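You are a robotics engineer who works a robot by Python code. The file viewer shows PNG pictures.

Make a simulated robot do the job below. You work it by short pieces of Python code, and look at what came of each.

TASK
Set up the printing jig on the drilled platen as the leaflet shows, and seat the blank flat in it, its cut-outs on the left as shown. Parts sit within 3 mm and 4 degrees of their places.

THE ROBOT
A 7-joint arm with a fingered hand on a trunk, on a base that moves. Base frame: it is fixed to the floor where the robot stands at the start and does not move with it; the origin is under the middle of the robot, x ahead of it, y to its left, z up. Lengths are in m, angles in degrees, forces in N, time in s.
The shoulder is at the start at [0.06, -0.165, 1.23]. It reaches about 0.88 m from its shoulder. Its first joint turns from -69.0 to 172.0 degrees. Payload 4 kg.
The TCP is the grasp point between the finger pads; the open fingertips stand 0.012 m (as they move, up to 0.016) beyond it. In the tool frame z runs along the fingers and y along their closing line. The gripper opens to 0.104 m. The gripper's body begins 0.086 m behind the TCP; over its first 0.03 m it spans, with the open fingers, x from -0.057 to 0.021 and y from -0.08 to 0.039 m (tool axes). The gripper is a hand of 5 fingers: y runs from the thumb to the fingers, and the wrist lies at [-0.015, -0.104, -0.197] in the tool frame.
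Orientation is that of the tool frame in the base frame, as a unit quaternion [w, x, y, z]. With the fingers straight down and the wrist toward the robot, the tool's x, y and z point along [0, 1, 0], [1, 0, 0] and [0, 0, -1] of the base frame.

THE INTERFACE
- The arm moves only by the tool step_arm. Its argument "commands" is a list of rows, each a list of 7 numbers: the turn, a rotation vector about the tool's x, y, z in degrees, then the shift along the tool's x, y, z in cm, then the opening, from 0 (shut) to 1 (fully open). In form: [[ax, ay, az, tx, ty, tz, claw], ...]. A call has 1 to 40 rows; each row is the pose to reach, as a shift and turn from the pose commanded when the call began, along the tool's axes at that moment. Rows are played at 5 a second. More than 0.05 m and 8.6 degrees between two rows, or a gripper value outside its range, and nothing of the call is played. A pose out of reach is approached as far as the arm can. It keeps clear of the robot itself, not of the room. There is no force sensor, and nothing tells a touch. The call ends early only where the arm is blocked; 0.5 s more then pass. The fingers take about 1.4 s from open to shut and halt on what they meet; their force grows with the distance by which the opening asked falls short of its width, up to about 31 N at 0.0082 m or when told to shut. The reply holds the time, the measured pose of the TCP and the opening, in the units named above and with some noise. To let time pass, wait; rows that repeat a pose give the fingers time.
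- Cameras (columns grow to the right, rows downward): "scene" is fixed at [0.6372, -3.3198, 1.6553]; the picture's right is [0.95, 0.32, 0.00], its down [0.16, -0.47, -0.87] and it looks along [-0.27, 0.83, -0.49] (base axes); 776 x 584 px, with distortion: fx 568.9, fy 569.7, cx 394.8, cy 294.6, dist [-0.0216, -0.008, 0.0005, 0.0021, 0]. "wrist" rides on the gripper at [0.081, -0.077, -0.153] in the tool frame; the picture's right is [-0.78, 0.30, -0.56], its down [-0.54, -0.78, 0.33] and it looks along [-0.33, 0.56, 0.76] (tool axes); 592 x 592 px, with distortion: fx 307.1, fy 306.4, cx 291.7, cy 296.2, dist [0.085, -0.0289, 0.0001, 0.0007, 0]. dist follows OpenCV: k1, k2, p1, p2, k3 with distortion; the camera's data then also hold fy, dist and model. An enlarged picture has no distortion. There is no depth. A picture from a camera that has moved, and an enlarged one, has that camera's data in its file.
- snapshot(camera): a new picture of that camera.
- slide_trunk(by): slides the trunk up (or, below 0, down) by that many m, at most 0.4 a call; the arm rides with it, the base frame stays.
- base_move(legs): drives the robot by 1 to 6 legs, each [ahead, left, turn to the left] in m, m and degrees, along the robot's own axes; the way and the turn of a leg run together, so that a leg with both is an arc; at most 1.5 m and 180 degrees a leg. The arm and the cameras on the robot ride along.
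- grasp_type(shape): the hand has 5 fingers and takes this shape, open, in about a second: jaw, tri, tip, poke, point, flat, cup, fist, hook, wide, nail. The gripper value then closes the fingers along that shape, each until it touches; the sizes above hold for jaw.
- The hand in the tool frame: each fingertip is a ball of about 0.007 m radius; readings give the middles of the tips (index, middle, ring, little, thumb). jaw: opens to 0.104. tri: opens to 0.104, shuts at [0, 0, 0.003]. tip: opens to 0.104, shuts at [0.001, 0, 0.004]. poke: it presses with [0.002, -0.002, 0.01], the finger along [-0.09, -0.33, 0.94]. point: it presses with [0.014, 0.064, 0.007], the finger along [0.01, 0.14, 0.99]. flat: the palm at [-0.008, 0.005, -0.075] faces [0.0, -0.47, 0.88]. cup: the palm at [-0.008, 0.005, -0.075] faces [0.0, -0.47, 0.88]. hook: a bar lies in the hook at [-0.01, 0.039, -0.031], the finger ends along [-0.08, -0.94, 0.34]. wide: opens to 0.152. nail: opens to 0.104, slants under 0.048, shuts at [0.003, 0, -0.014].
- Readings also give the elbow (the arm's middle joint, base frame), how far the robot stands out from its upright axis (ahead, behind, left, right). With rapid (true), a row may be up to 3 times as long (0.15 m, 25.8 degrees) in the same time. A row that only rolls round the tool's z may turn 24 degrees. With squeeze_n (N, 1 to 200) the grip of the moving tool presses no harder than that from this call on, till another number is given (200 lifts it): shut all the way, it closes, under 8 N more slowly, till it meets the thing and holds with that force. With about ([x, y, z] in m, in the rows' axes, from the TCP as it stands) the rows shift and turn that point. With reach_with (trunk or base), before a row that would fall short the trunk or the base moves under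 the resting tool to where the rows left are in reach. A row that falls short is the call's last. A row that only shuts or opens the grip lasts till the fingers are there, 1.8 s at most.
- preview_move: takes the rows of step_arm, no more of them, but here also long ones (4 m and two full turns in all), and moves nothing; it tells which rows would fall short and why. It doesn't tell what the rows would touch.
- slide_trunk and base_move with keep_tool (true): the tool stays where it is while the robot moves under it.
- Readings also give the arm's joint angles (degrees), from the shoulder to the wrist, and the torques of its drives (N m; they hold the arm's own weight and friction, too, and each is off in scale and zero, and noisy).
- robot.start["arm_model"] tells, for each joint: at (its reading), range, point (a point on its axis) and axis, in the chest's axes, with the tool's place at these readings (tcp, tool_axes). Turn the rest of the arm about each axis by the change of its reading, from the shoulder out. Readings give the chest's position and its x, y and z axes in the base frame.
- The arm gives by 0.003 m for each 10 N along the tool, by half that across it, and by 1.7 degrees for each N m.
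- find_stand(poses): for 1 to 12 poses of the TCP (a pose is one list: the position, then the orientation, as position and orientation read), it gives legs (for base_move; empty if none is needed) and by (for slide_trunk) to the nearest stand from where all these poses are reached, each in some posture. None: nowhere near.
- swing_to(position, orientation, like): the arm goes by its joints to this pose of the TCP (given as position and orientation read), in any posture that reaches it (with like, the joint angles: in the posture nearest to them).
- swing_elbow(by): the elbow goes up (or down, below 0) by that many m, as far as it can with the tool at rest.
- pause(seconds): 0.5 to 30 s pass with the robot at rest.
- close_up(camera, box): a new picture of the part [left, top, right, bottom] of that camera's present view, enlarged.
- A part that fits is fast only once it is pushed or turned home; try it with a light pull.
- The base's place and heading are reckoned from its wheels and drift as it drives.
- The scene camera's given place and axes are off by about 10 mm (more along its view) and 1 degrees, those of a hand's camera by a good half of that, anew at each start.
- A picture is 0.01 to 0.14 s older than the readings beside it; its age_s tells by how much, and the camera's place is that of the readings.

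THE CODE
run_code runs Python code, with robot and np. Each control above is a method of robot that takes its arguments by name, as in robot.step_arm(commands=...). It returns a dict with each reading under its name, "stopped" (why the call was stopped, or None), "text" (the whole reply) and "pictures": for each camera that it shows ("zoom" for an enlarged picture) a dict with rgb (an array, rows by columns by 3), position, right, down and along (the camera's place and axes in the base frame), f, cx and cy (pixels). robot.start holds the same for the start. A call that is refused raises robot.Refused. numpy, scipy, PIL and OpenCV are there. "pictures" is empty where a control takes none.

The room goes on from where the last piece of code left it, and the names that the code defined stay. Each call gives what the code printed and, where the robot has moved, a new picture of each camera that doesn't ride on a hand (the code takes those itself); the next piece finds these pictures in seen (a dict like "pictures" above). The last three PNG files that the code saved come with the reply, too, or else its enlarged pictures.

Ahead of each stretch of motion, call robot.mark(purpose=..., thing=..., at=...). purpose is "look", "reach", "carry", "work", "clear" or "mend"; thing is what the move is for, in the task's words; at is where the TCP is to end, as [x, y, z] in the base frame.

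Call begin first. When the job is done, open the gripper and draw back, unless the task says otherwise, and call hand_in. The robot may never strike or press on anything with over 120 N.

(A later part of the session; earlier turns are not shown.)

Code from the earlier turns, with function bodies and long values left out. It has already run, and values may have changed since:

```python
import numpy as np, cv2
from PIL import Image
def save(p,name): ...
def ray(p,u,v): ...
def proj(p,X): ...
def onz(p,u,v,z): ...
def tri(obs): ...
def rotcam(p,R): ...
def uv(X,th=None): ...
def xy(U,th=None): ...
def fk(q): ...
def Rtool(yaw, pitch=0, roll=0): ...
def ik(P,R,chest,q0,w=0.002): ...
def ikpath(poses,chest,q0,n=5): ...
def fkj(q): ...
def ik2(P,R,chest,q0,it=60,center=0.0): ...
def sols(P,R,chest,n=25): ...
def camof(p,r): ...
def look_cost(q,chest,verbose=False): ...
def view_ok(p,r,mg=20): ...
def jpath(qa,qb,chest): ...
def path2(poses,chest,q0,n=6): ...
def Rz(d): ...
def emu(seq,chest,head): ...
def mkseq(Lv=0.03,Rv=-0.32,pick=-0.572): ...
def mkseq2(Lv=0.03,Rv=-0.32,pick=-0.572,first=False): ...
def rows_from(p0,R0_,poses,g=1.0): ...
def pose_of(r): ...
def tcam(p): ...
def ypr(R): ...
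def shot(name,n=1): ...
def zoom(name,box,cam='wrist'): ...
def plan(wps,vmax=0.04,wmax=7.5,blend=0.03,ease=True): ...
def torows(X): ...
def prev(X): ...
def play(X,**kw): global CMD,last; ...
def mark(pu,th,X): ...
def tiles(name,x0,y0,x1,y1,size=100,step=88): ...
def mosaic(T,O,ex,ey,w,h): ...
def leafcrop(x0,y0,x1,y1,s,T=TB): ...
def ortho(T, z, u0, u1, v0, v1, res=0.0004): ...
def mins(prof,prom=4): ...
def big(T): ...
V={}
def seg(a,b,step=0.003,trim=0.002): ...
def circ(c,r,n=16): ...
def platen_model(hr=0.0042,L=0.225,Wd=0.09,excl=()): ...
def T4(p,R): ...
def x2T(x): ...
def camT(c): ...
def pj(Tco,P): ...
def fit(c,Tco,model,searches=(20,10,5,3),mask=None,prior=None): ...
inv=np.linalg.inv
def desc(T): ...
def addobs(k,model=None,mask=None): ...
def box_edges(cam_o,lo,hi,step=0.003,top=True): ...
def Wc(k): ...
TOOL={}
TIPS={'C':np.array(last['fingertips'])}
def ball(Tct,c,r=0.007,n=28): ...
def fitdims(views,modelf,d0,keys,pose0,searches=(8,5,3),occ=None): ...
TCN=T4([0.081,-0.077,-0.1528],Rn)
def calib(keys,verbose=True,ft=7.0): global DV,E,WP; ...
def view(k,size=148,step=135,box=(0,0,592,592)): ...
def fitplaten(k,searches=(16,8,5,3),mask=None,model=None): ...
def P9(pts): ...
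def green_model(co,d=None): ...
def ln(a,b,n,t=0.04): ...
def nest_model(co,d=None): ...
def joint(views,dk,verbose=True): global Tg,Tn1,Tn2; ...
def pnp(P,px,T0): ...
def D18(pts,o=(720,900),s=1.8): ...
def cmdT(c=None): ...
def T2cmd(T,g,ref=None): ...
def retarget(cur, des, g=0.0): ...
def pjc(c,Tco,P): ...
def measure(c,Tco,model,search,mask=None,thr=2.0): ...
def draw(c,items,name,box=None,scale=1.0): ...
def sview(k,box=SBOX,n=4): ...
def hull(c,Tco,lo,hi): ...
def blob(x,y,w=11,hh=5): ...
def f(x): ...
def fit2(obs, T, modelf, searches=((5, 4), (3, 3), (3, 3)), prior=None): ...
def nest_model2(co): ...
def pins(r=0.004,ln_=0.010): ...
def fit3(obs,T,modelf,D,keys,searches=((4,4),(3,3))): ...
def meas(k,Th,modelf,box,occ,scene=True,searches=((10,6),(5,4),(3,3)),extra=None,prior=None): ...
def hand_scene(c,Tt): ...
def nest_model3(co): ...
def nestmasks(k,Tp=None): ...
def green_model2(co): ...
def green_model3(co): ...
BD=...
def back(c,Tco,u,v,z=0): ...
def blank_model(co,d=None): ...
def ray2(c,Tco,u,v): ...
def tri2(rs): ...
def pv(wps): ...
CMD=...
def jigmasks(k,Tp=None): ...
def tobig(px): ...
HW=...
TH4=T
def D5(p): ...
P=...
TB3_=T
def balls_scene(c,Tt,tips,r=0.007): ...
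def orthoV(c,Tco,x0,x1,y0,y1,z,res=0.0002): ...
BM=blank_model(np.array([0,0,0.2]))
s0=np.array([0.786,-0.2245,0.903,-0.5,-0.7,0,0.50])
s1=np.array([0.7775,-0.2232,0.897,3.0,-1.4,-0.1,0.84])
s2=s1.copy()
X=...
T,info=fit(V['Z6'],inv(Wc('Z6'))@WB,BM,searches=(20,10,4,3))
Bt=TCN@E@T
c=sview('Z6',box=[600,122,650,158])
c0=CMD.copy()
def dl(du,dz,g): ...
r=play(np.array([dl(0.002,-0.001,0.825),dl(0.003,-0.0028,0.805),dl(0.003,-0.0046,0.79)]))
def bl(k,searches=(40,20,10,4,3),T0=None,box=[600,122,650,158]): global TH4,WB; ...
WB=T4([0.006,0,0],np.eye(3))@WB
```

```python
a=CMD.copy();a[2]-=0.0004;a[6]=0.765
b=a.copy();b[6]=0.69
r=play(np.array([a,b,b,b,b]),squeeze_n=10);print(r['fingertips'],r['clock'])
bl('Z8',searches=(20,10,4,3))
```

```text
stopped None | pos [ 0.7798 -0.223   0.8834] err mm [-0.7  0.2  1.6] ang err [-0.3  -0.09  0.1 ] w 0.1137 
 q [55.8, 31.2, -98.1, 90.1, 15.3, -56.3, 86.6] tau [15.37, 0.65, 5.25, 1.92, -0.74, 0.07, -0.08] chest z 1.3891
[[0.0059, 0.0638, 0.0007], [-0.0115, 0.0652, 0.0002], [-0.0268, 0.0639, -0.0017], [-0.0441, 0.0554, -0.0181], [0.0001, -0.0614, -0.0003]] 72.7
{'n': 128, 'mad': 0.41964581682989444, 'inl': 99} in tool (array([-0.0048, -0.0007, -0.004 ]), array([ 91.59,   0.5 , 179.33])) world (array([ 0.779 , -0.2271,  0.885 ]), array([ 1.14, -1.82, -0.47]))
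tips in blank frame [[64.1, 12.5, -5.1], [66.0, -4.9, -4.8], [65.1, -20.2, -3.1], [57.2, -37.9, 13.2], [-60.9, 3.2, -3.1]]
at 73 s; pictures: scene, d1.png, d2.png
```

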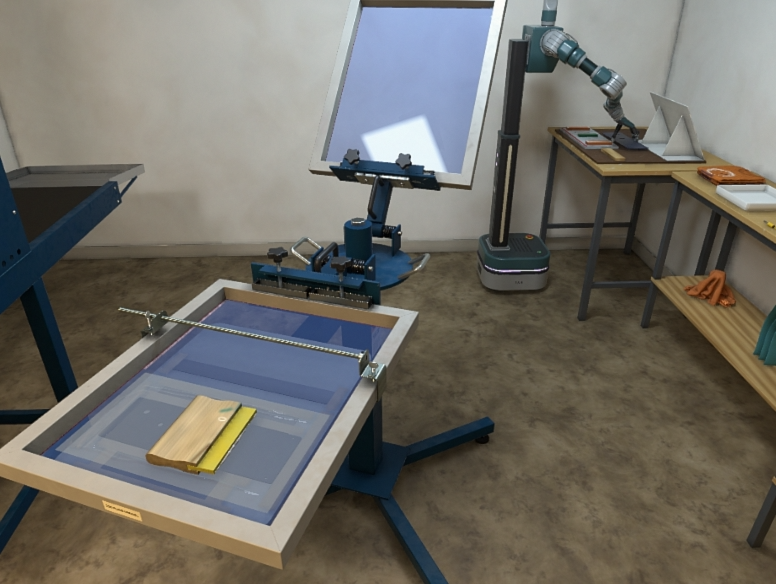

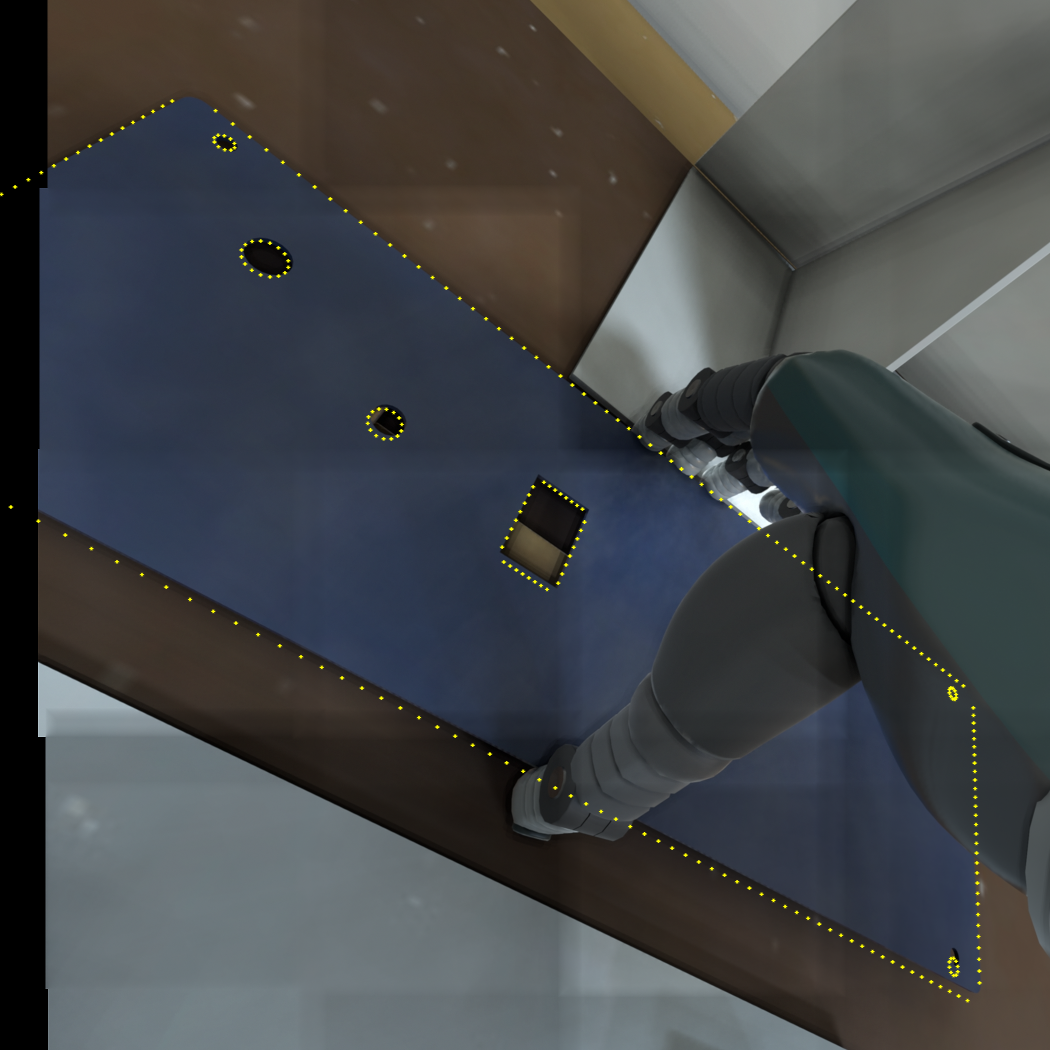

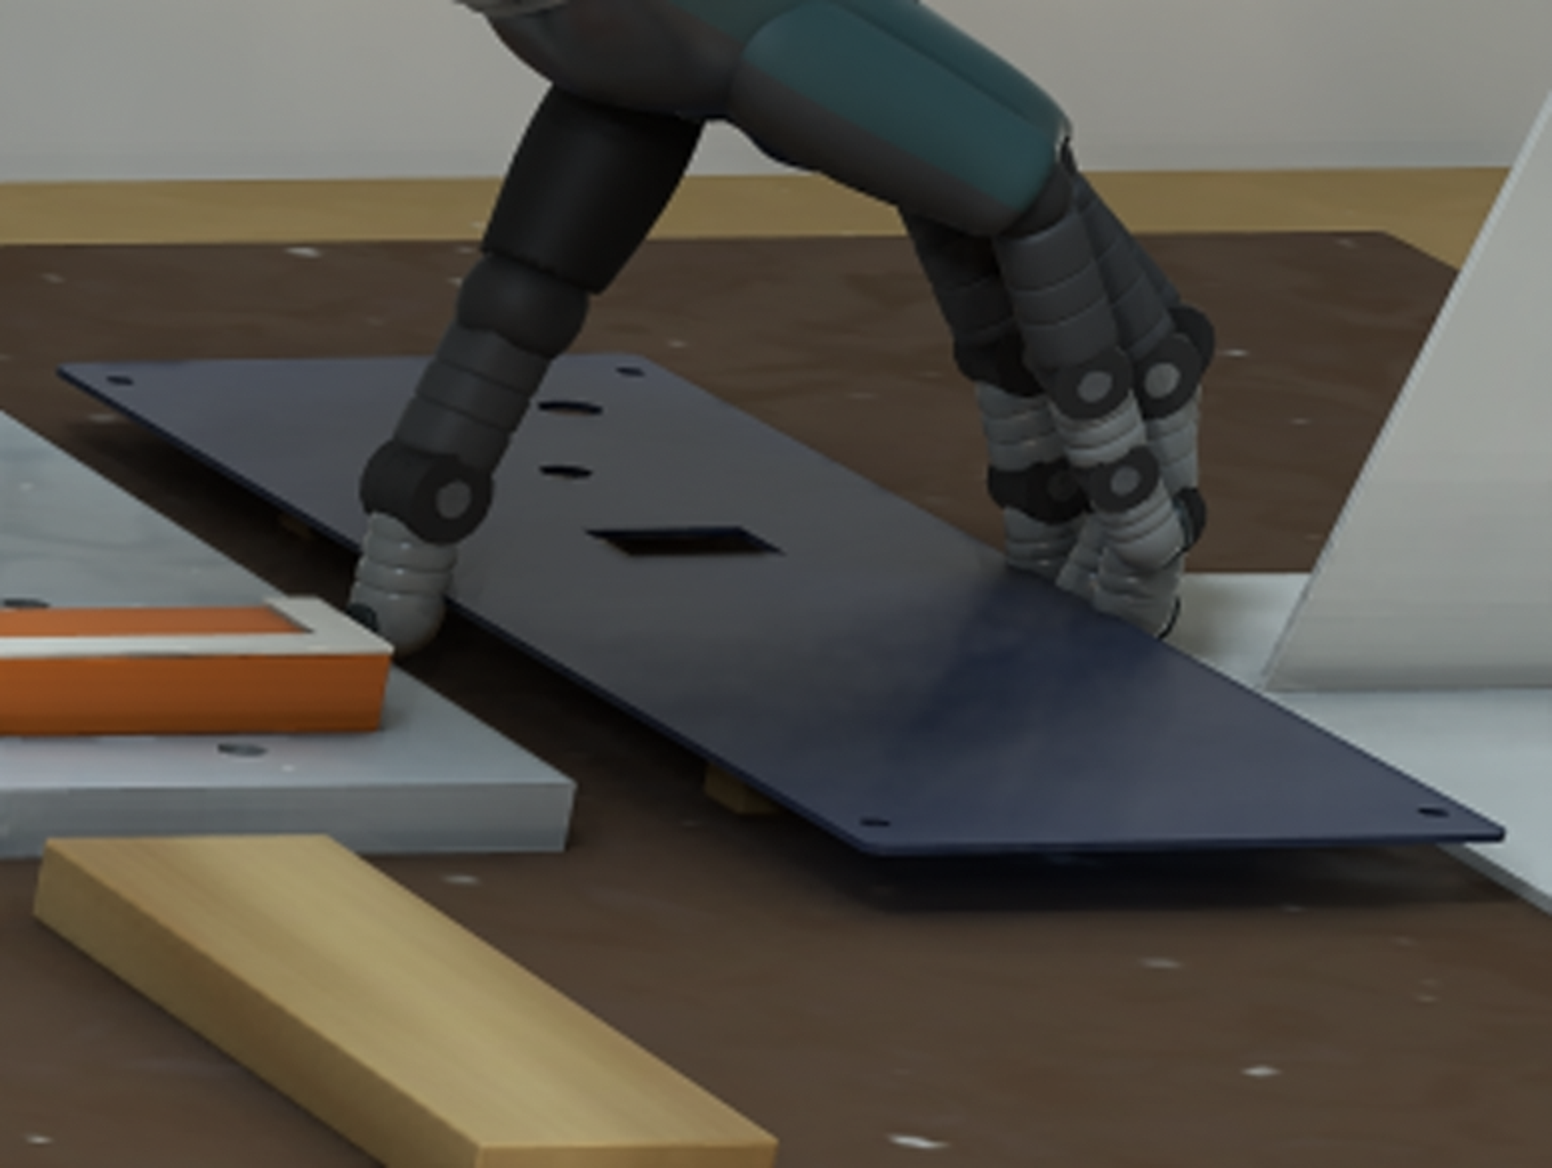

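```python
def blfit(k,T0):
    best=None;Rw=Wc(k)
    for du in(0,0.002,-0.002):
        for dz in (0,-0.003):
            T=inv(Rw)@T4([du,0,dz],np.eye(3))@Rw@T0
            T,info=fit(V[k],T,BM,searches=(16,8,4,3))
            if best is None or info['inl']>best[1]['inl']:best=(T,info)
    return best
def report(k,T,info):
    global WB,TH4
    Bt=TCN@E@T;WB=Wc(k)@T;TH4=T;print(info,'in tool',desc(Bt),'world',desc(WB))
    print('tips in blank frame',np.round((inv(Bt)@np.c_[TIPS[k],np.ones(5)].T).T[:,:3]*1e3,1).tolist())
report('Z8',*blfit('Z8',inv(Wc('Z8'))@T4([0.781,-0.2275,0.8855],Rz(1.5))))
u=CMD.copy();u[2]+=0.007
mark('carry','blank',[0.607,-0.129,0.9])
r=play(np.array([CMD+(u-CMD)*s for s in(0.2,0.45,0.72,1.0)]));print(r['fingertips'],r['clock'])
view('Z9');V['Z9']['occ']=[HW];report('Z9',*blfit('Z9',TH4))
draw(V['Z9'],[(TH4,BM,(255,255,0))],'d1.png',box=[0,200,2100,2300],scale=0.5)
c=sview('Z9',box=[600,122,650,158]);Image.fromarray(c['rgb']).resize((c['rgb'].shape[1]*2,c['rgb'].shape[0]*2),Image.BICUBIC).save('d2.png')
```

```text
{'n': 191, 'mad': 0.30624243847744825, 'inl': 154} in tool (array([-0.0048,  0.0014, -0.0035]), array([ 91.35,  -1.23, 179.62])) world (array([ 0.781 , -0.227 ,  0.8846]), array([ 1.38, -0.08, -0.18]))
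tips in blank frame [[62.2, 12.2, -2.8], [64.0, -5.1, -2.4], [63.0, -20.5, -0.6], [54.6, -38.1, 15.5], [-62.8, 3.5, -4.5]]
stopped None | pos [ 0.7807 -0.2225  0.8906] err mm [0.2 0.7 1.8] ang err [-0.3  -0.38  0.29] w 0.112 
 q [56.2, 31.7, -97.7, 91.3, 15.5, -57.0, 86.4] tau [14.84, 1.54, 4.25, 2.0, -0.54, -0.01, -0.18] chest z 1.3892
[[0.0056, 0.0569, 0.0011], [-0.0108, 0.063, 0.0008], [-0.0275, 0.0594, -0.0001], [-0.043, 0.0569, -0.0192], [-0.0011, -0.0564, 0.002]] 74.0
{'n': 125, 'mad': 0.22661428056616428, 'inl': 109} in tool (array([-0.0051,  0.0029,  0.0026]), array([ 90.75,  -0.95, 179.44])) world (array([ 0.7839, -0.2277,  0.8873]), array([ 1.99, -0.83, -0.32]))
tips in blank frame [[53.8, 11.4, 2.5], [60.1, -4.9, 2.7], [56.7, -21.7, 3.4], [54.1, -37.4, 22.3], [-59.4, 3.2, -0.4]]
at 74 s; pictures: scene, d1.png, d2.png
```

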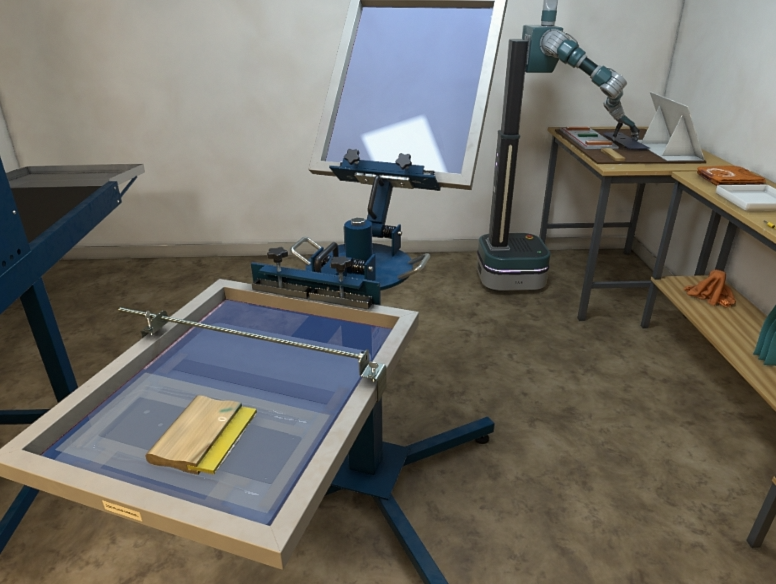

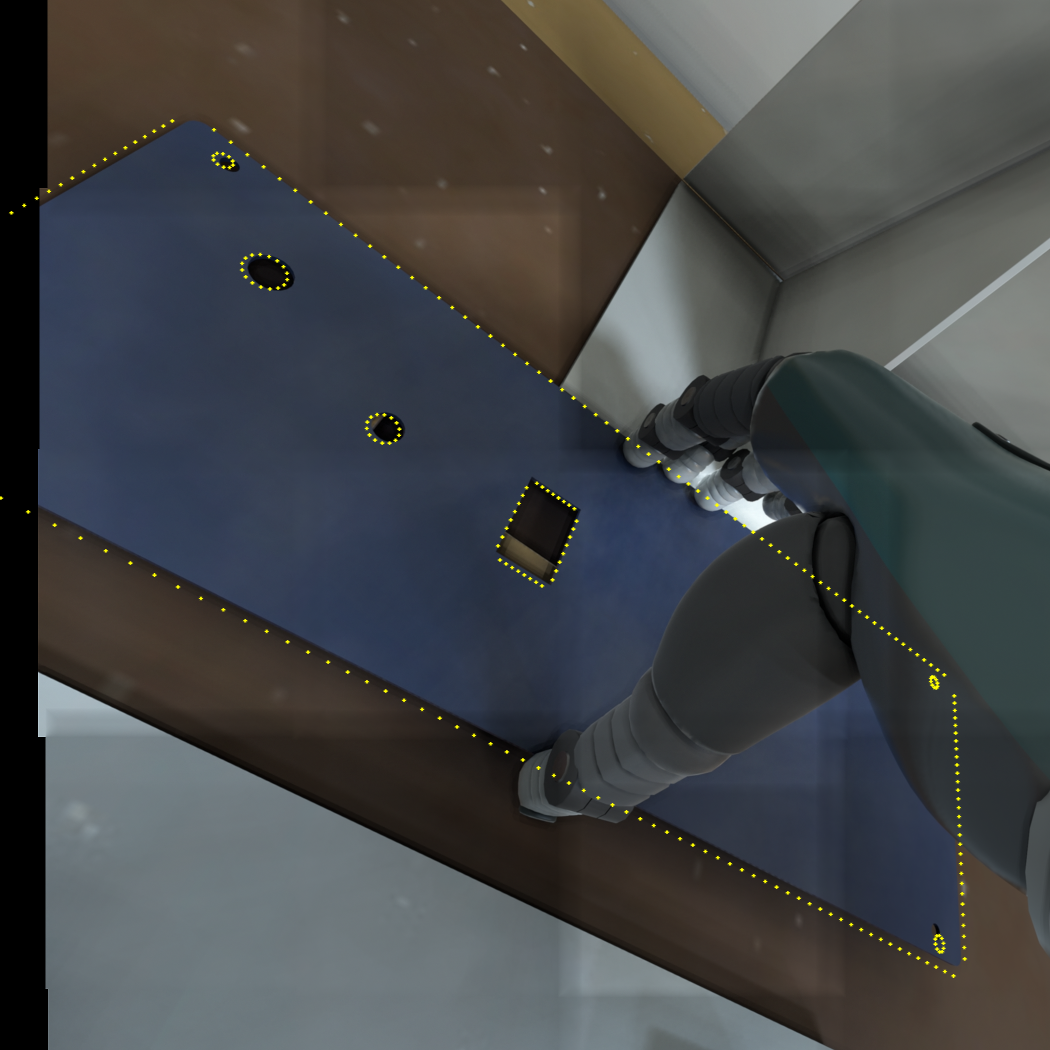

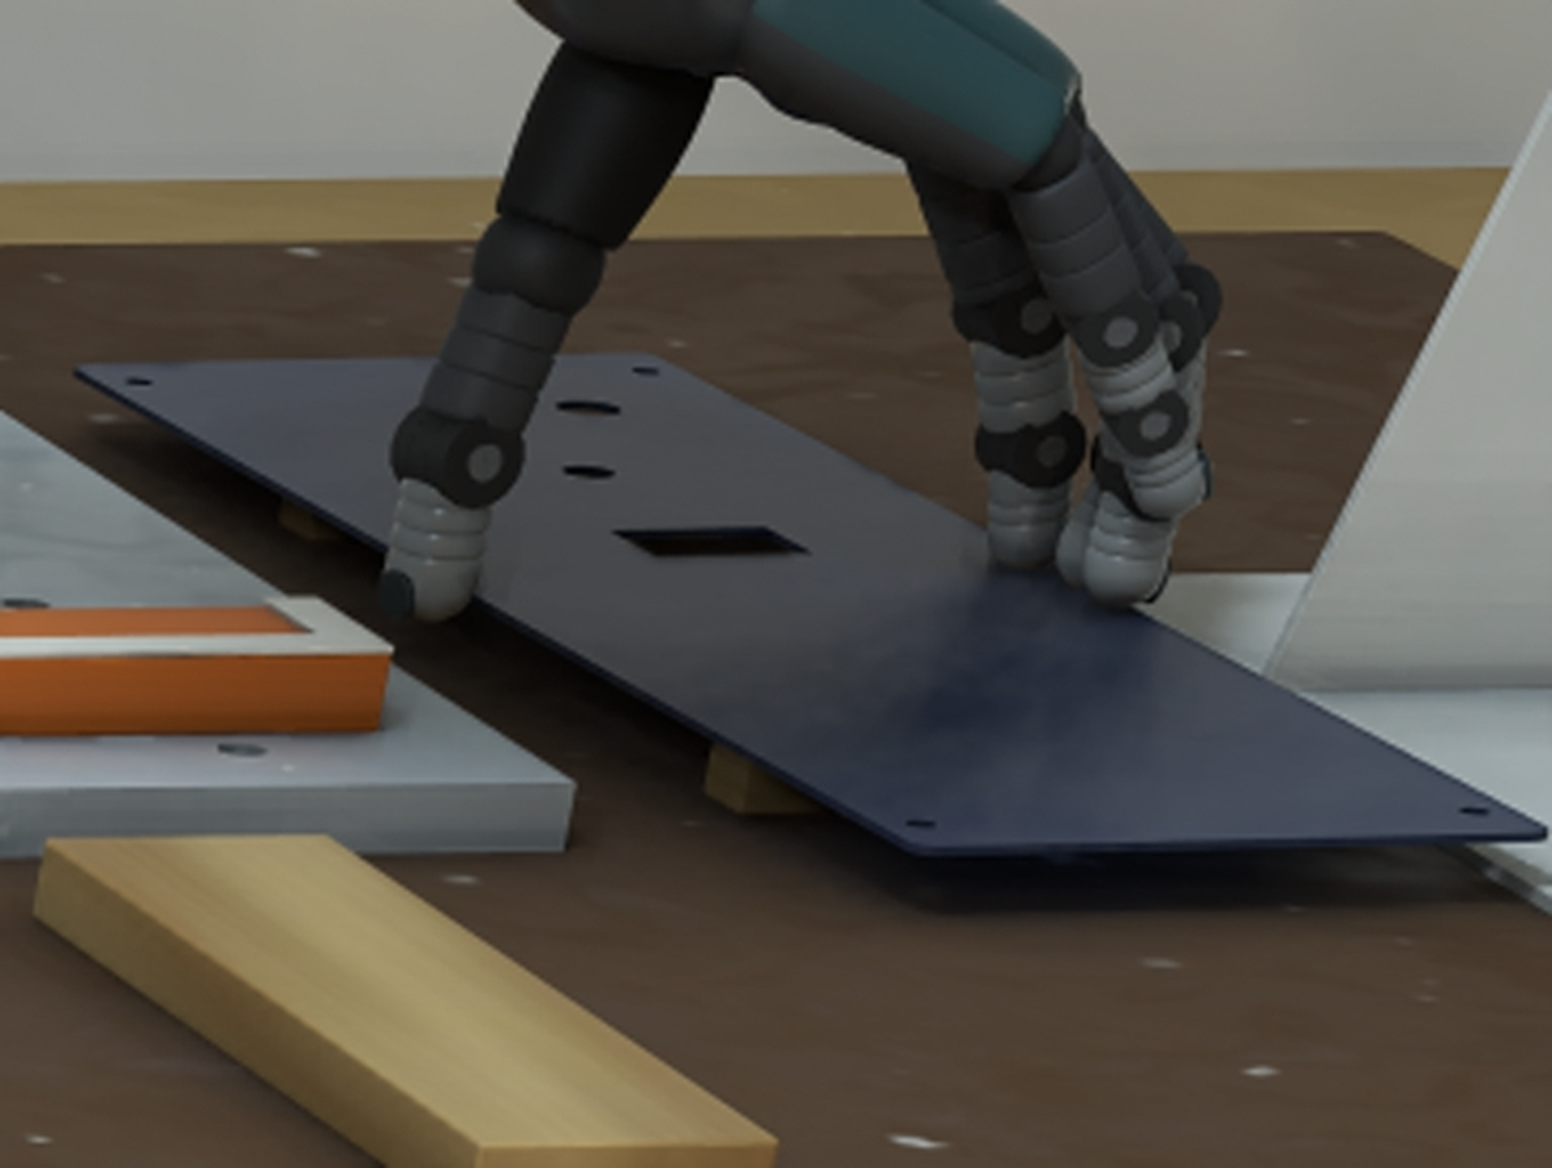

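```python
r=robot.snapshot(camera='wrist')
from PIL import Image
Image.fromarray(r['pictures']['wrist']['rgb']).resize((1184,1184),Image.LANCZOS).save('w.png')
print(r['text'])
r2=robot.close_up(camera='scene',box=[558,100,678,190])
Image.fromarray(r2['pictures']['zoom']['rgb']).save('s.png')
print(CMD)
import inspect
```

```text
taken
[ 0.7805 -0.2232  0.8888  3.     -1.4    -0.1     0.69  ]
at 74 s; pictures: w.png, s.png
```

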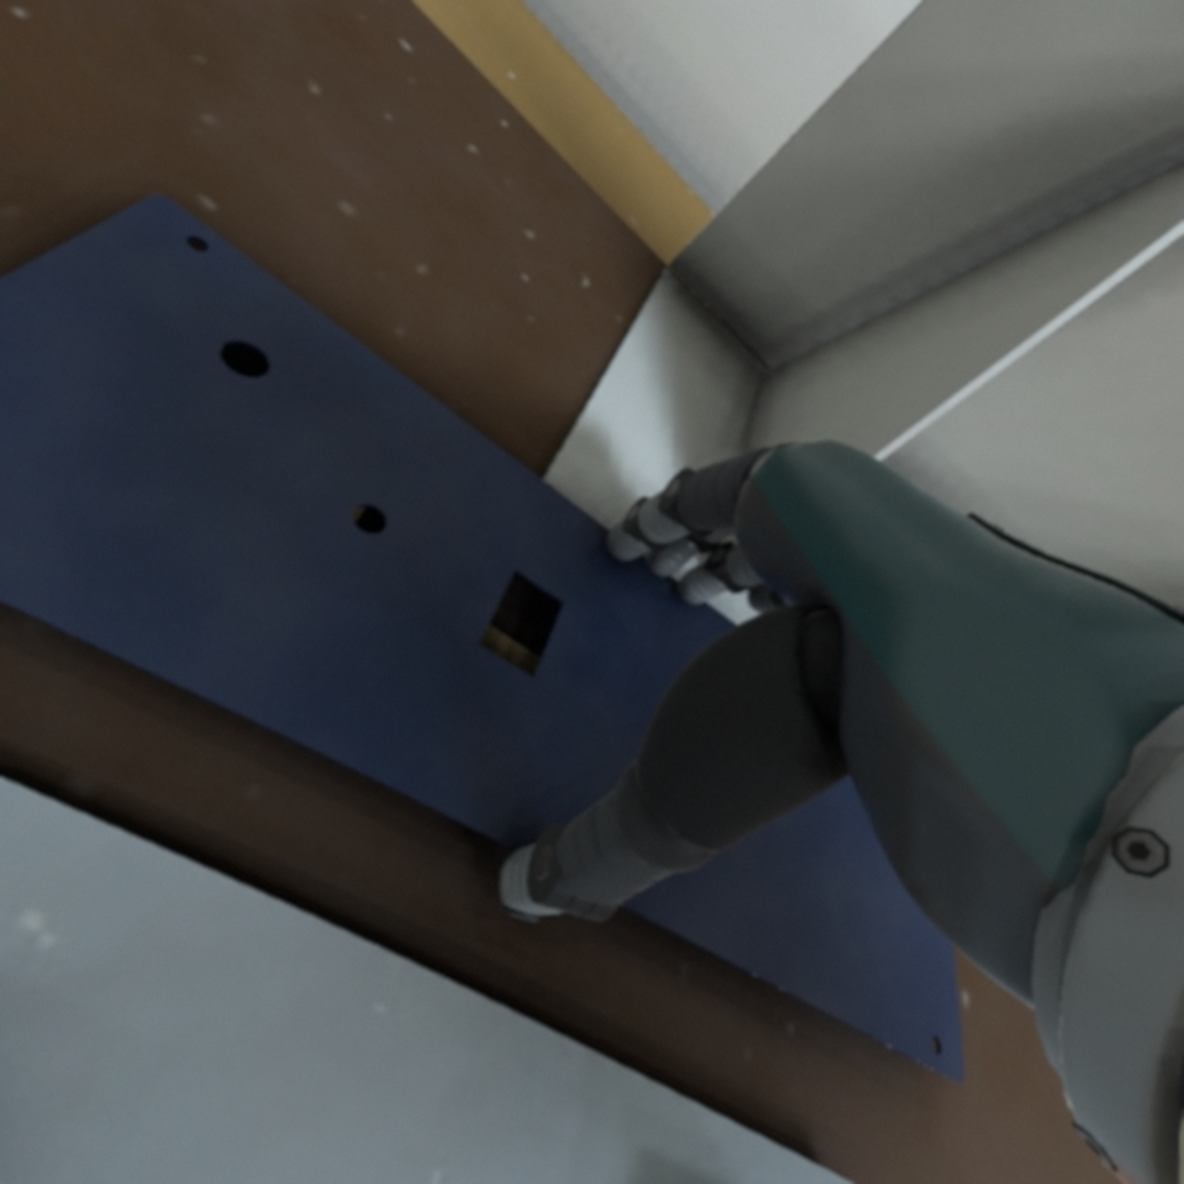

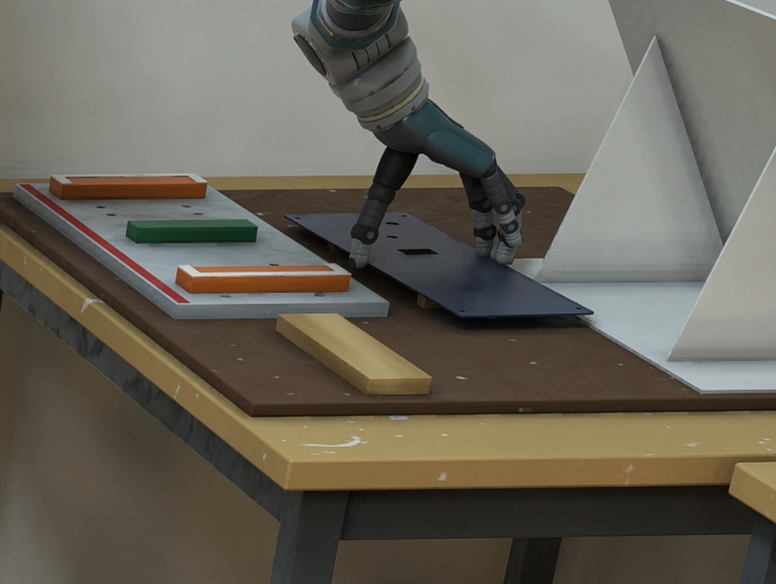

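```python
c=V['Z9'];print(c['rgb'].shape,c['f'],c['cx'],c['cy'])
Image.fromarray(c['rgb']).resize((c['rgb'].shape[1]//2,c['rgb'].shape[0]//2),Image.LANCZOS).save('a.png')
c=sview('Z9b',box=[604,128,648,152],n=12);im=np.clip((c['rgb']/255.)**0.7*255,0,255).astype(np.uint8)
Image.fromarray(im).resize((im.shape[1]*2,im.shape[0]*2),Image.BICUBIC).save('b.png');print(im.shape)
```

```text
(2400, 2400, 3) 1228.0 1200.0 1200.0
(584, 776, 3)
at 74 s; pictures: a.png, b.png
```

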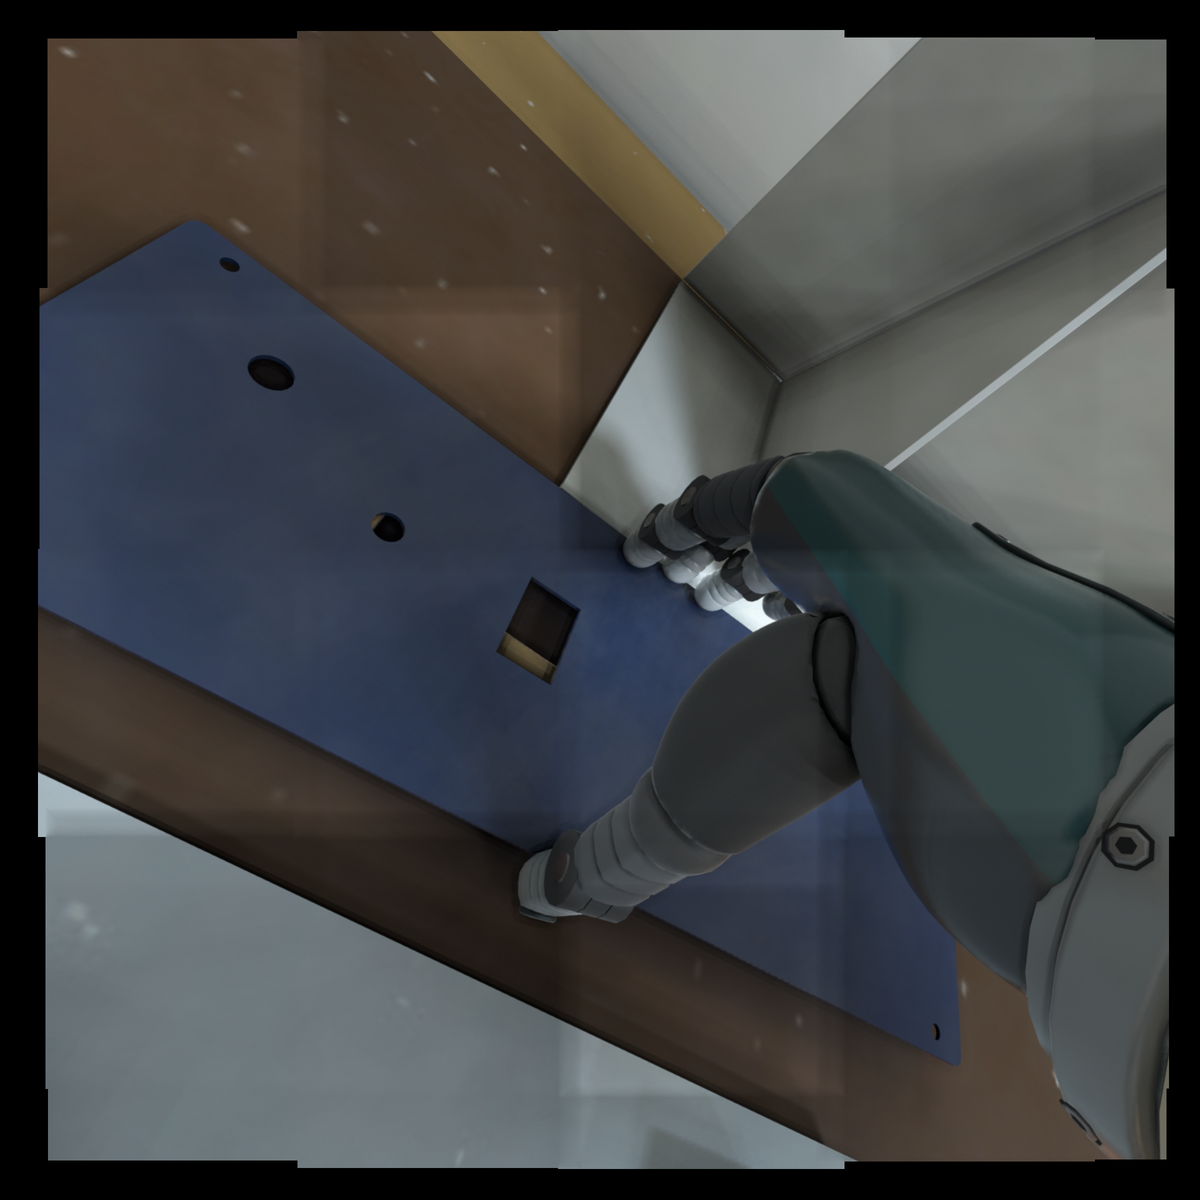

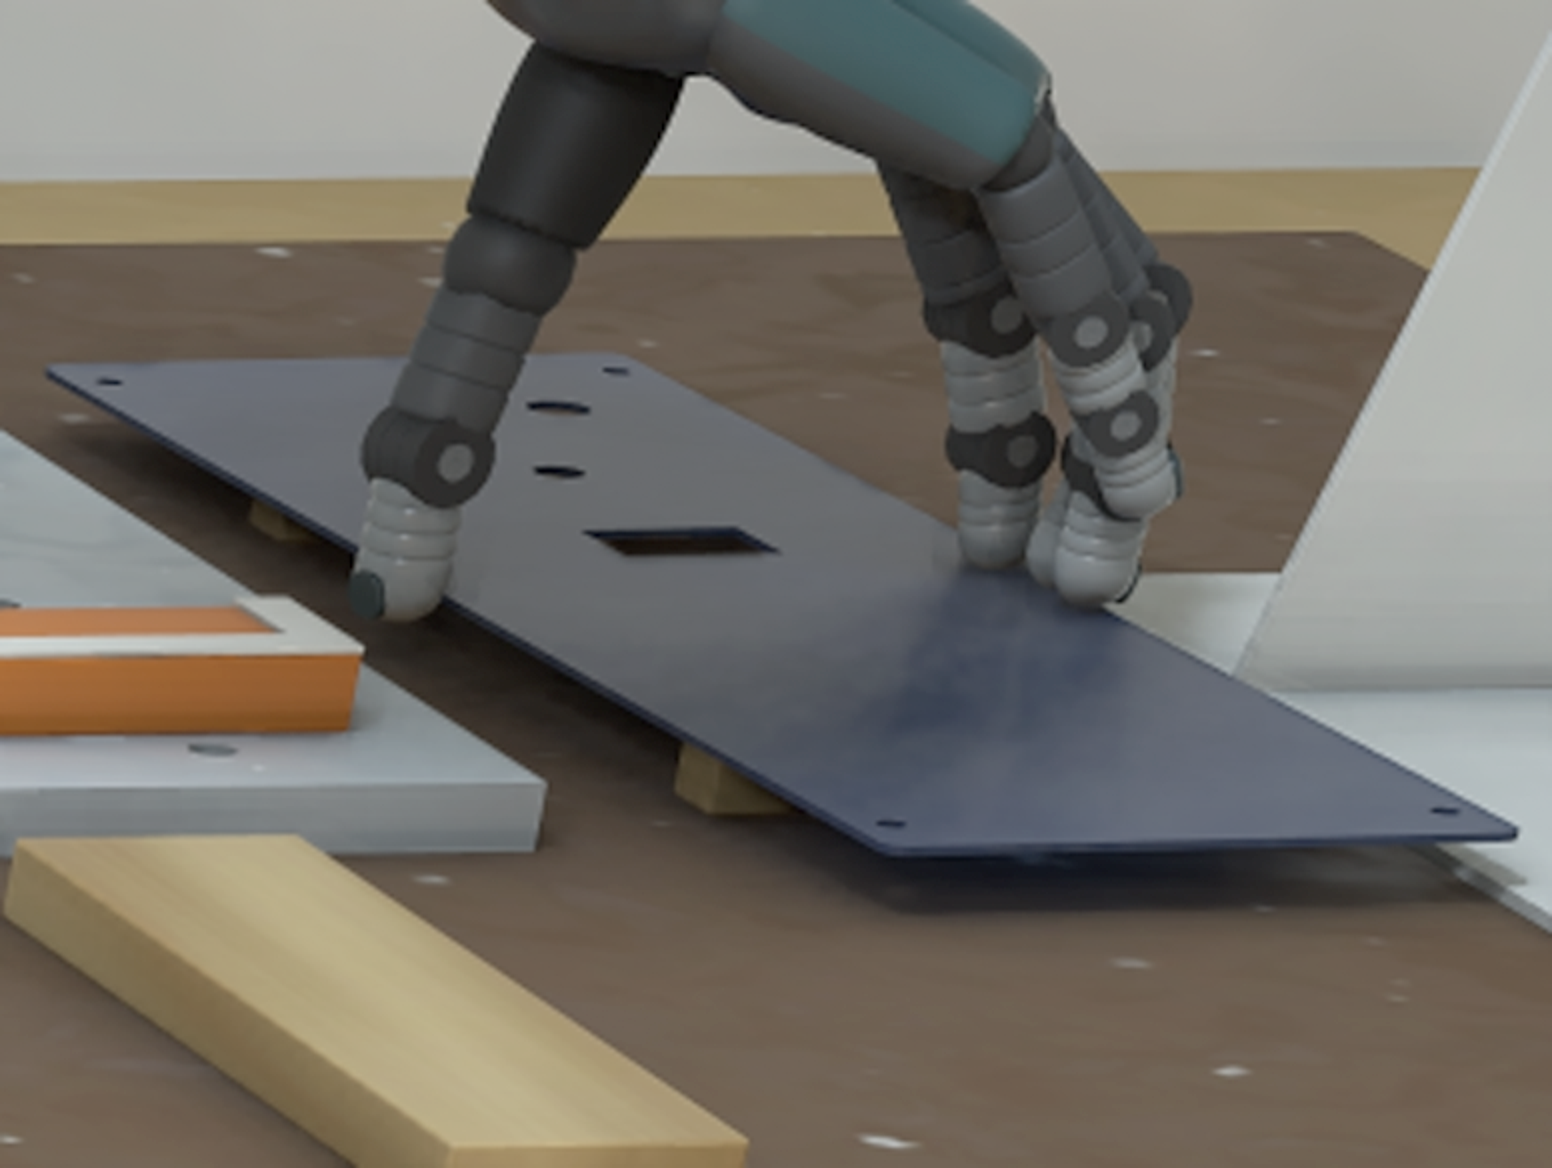

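```python
d=BD;print(d)
P=[(d['hx'],d['hy'],0),(d['ax'],d['ay'],0),(d['bx'],d['by'],0),(d['cx']+d['cw'],d['cy']+d['cl'],0),(d['cx']+d['cw'],d['cy']-d['cl'],0),(d['cx']-d['cw'],d['cy']-d['cl'],0),(d['cx']-d['cw'],d['cy']+d['cl'],0),(-d['hx'],-d['hy'],0)]
px=2*np.array([(229.5,264.5),(271,373),(388.5,527),(531.5,578),(580,609),(551.5,684),(497,650),(936,1032)])+0.5
k='Z9';T=pnp(P,px,inv(Wc(k))@T4([0.786,-0.228,0.8855],Rz(2)));print(desc(Wc(k)@T))
V[k]['occ']=[HW]
T,info=fit(V[k],T,BM,searches=(6,4,3));report(k,T,info)
draw(V[k],[(T,BM,(255,255,0))],'d1.png',box=[0,200,2100,2300],scale=0.6)
print('tips world',np.round((TOOL[k]@np.c_[TIPS[k],np.ones(5)].T).T[:,:3],4))
# draw tip balls
c=V[k];im=c['rgb'].copy();Tc=inv(TCN@E)
for t in TIPS[k]:
    a,z=pj(Tc,np.array([t]));cv2.circle(im,(int(a[0,0]),int(a[0,1])),int(0.007*1228/z[0]),(255,0,0),1)
Image.fromarray(np.hstack([im[950:1350,1150:1650],im[1550:1950,900:1400]])).resize((1600,640),Image.BICUBIC).save('d2.png')
```

```text
{'W': np.float64(0.057460690120876935), 'L': np.float64(0.17975440887558616), 't': 0.002, 'hx': np.float64(0.049953753111576356), 'hy': np.float64(0.16476652357863694), 'hr': np.float64(0.002472517638022659), 'ax': np.float64(0.02574580686565759), 'ay': np.float64(0.13663576838590447), 'ar': np.float64(0.005589412756026488), 'by': np.float64(0.08774382671918157), 'br': np.float64(0.004519929546697776), 'cy': np.float64(0.03365343902991596), 'cw': np.float64(0.014892514963163751), 'cl': np.float64(0.009823585430175509), 'bx': np.float64(0.003934710876143948), 'cx': np.float64(0.0030894289873905985)}
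pnp rms 0.9846854635000002
(array([ 0.7868, -0.2284,  0.8852]), array([2.21, 1.27, 0.18]))
{'n': 195, 'mad': 0.24732398510313996, 'inl': 160} in tool (array([-0.0059,  0.0057,  0.0047]), array([ 90.53,  -1.66, 179.6 ])) world (array([ 0.7868, -0.2283,  0.8852]), array([ 2.21, -0.12, -0.16]))
tips in blank frame [[50.9, 11.9, 5.2], [57.2, -4.4, 5.5], [53.7, -21.1, 6.2], [50.8, -36.8, 25.1], [-62.2, 4.2, 0.9]]
tips world [[ 0.8372 -0.2142  0.8913]
 [ 0.8441 -0.2303  0.8917]
 [ 0.8413 -0.2471  0.8925]
 [ 0.8389 -0.2628  0.9114]
 [ 0.7245 -0.2262  0.8868]]
at 74 s; pictures: d1.png, d2.png
```

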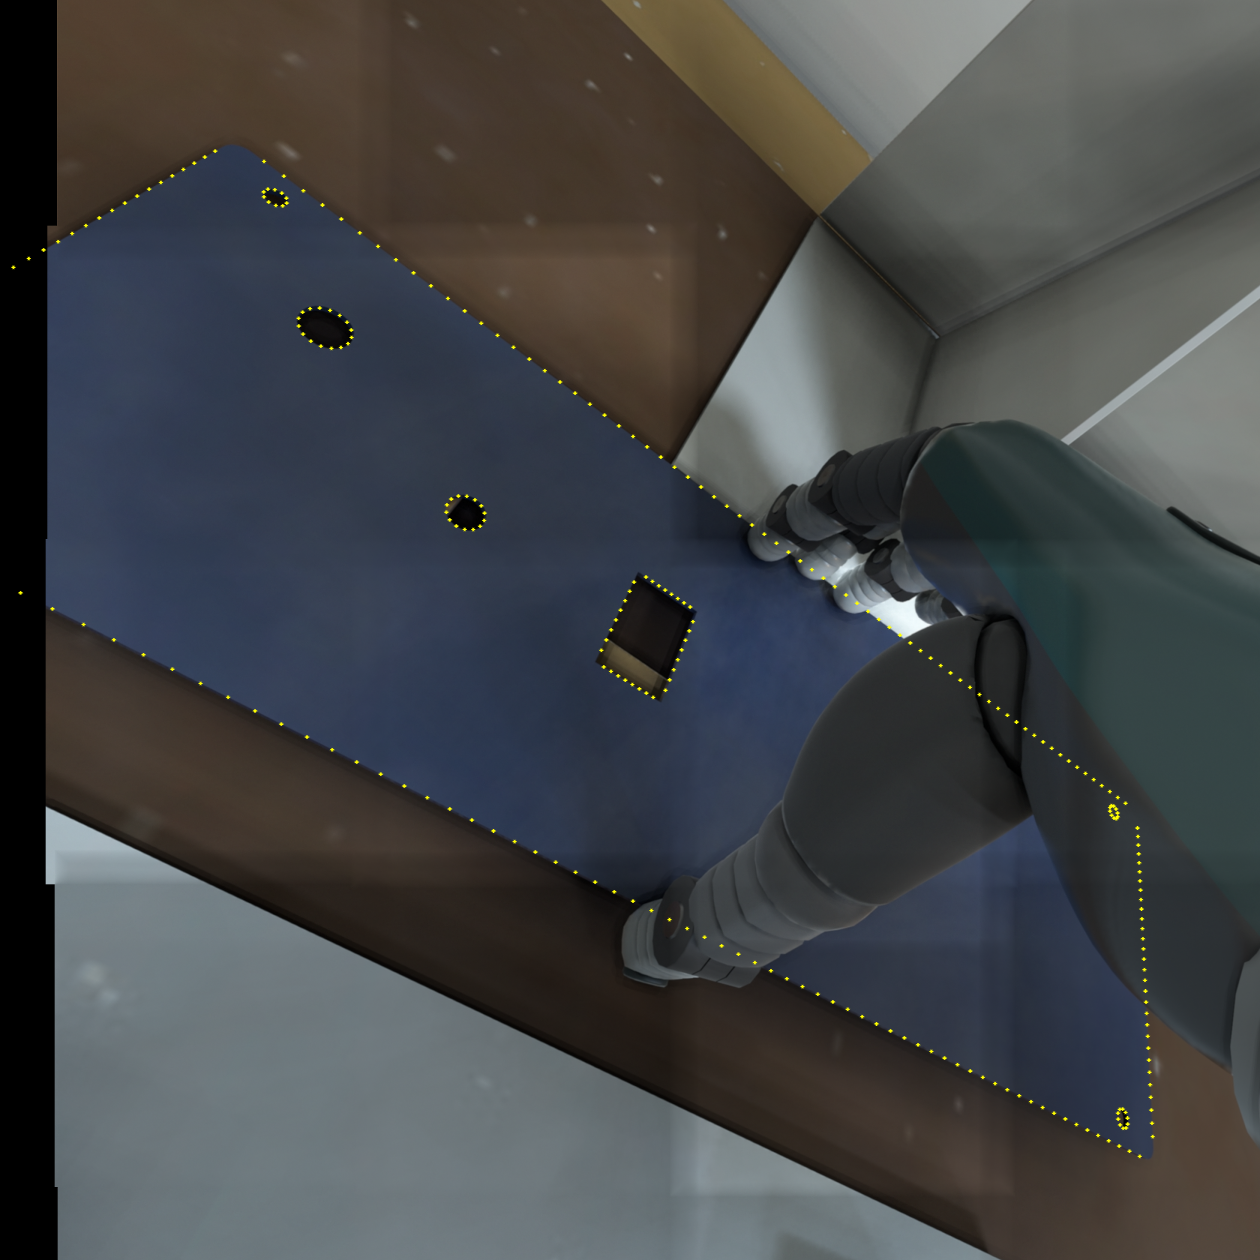

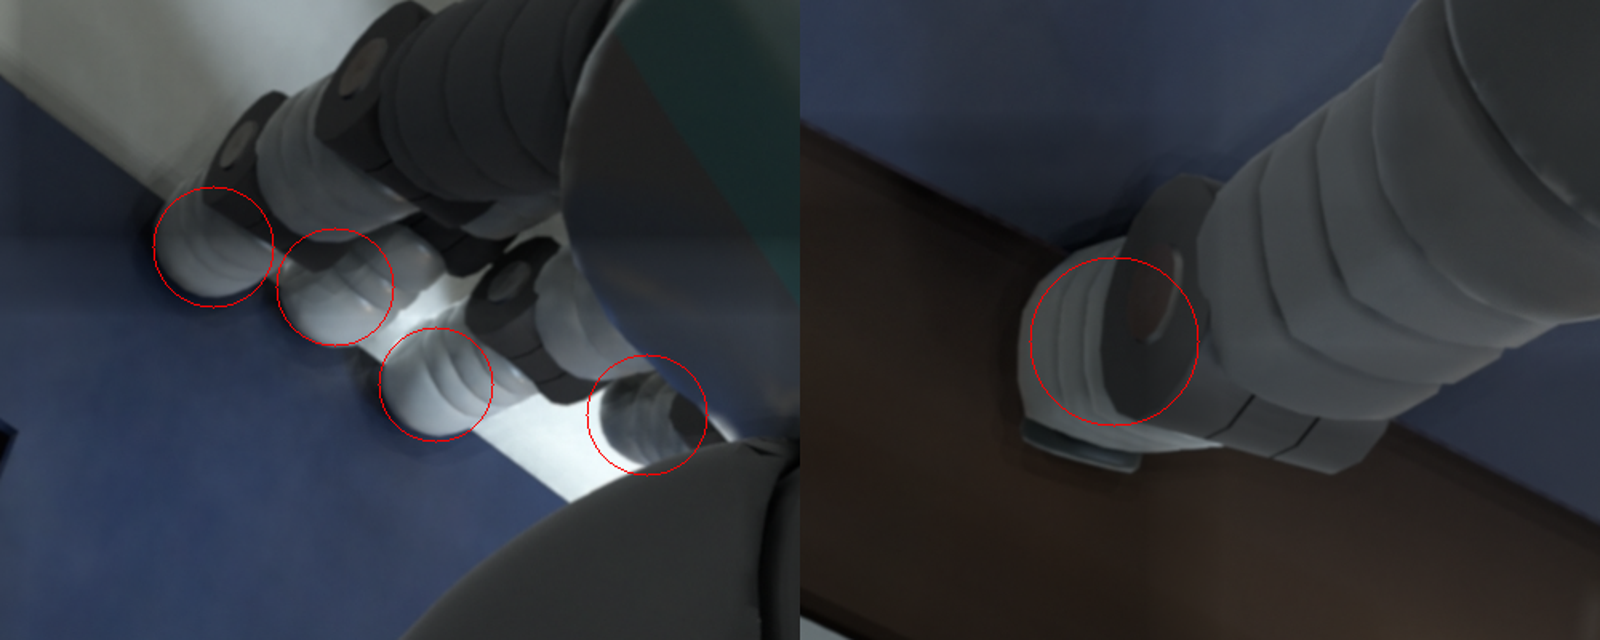

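```python
y=-0.2250
W1=[0.7835,y+0.001,0.8900,2.6,-0.7,0,0.80]
W2=[0.7868,y,0.8885,2.2,0,0,0.80]
W3=[0.7868,y,0.8828,2.2,0,0,0.80]
W4=[0.7825,y,0.8812,2.0,0,0,0.80]
W5=[0.7785,y,0.8793,1.8,0,0,0.80]
X=np.array([W1,W2,(np.array(W2)+W3)/2,W3,W4,W5])
mark('mend','blank',W5)
r=play(X)
k='A1';view(k);V[k]['occ']=[HW]
T,info=blfit(k,inv(Wc(k))@T4([0.782,-0.2283,0.8852],Rz(2)));report(k,T,info)
print('tips',np.round(TIPS[k]*1e3,1).tolist());print('tips world',np.round((TOOL[k]@np.c_[TIPS[k],np.ones(5)].T).T[:,:3],4))
draw(V[k],[(T,BM,(255,255,0))],'d1.png',box=[0,200,2100,2300],scale=0.5)
def side(k,box=[604,128,648,152],name='d2.png'):
    c=sview(k,box=box,n=8);im=np.clip((c['rgb']/255.)**0.7*255,0,255).astype(np.uint8)
    Image.fromarray(im).resize((im.shape[1]*2,im.shape[0]*2),Image.BICUBIC).save(name)
side(k)
```

```text
stopped None | pos [ 0.7812 -0.2252  0.8797] err mm [ 2.7 -0.2  0.4] ang err [-0.02 -0.29  0.19] w 0.122 
 q [55.5, 31.0, -97.3, 89.4, 16.8, -56.6, 85.9] tau [12.05, 0.04, 3.35, 4.06, 0.09, 0.01, -0.16] chest z 1.3887
{'n': 186, 'mad': 0.3115246018745708, 'inl': 149} in tool (array([-0.0028,  0.0052, -0.0061]), array([ 90.74,  -0.13, 179.62])) world (array([ 0.7851, -0.2283,  0.8851]), array([ 0.96, -0.18, -0.18]))
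tips in blank frame [[63.9, 9.9, -3.0], [64.8, -6.8, -4.4], [64.6, -23.8, -0.4], [60.1, -40.4, 18.4], [-72.9, 1.9, -3.9]]
tips [[6.3, 69.2, -2.9], [-10.4, 69.9, -1.6], [-27.4, 69.4, -5.7], [-43.8, 64.8, -24.6], [0.0, -67.7, -2.3]]
tips world [[ 0.8501 -0.2167  0.883 ]
 [ 0.8514 -0.2334  0.8816]
 [ 0.8514 -0.2504  0.8857]
 [ 0.8472 -0.267   0.9045]
 [ 0.7135 -0.2273  0.8817]]
at 76 s; pictures: scene, d1.png, d2.png
```

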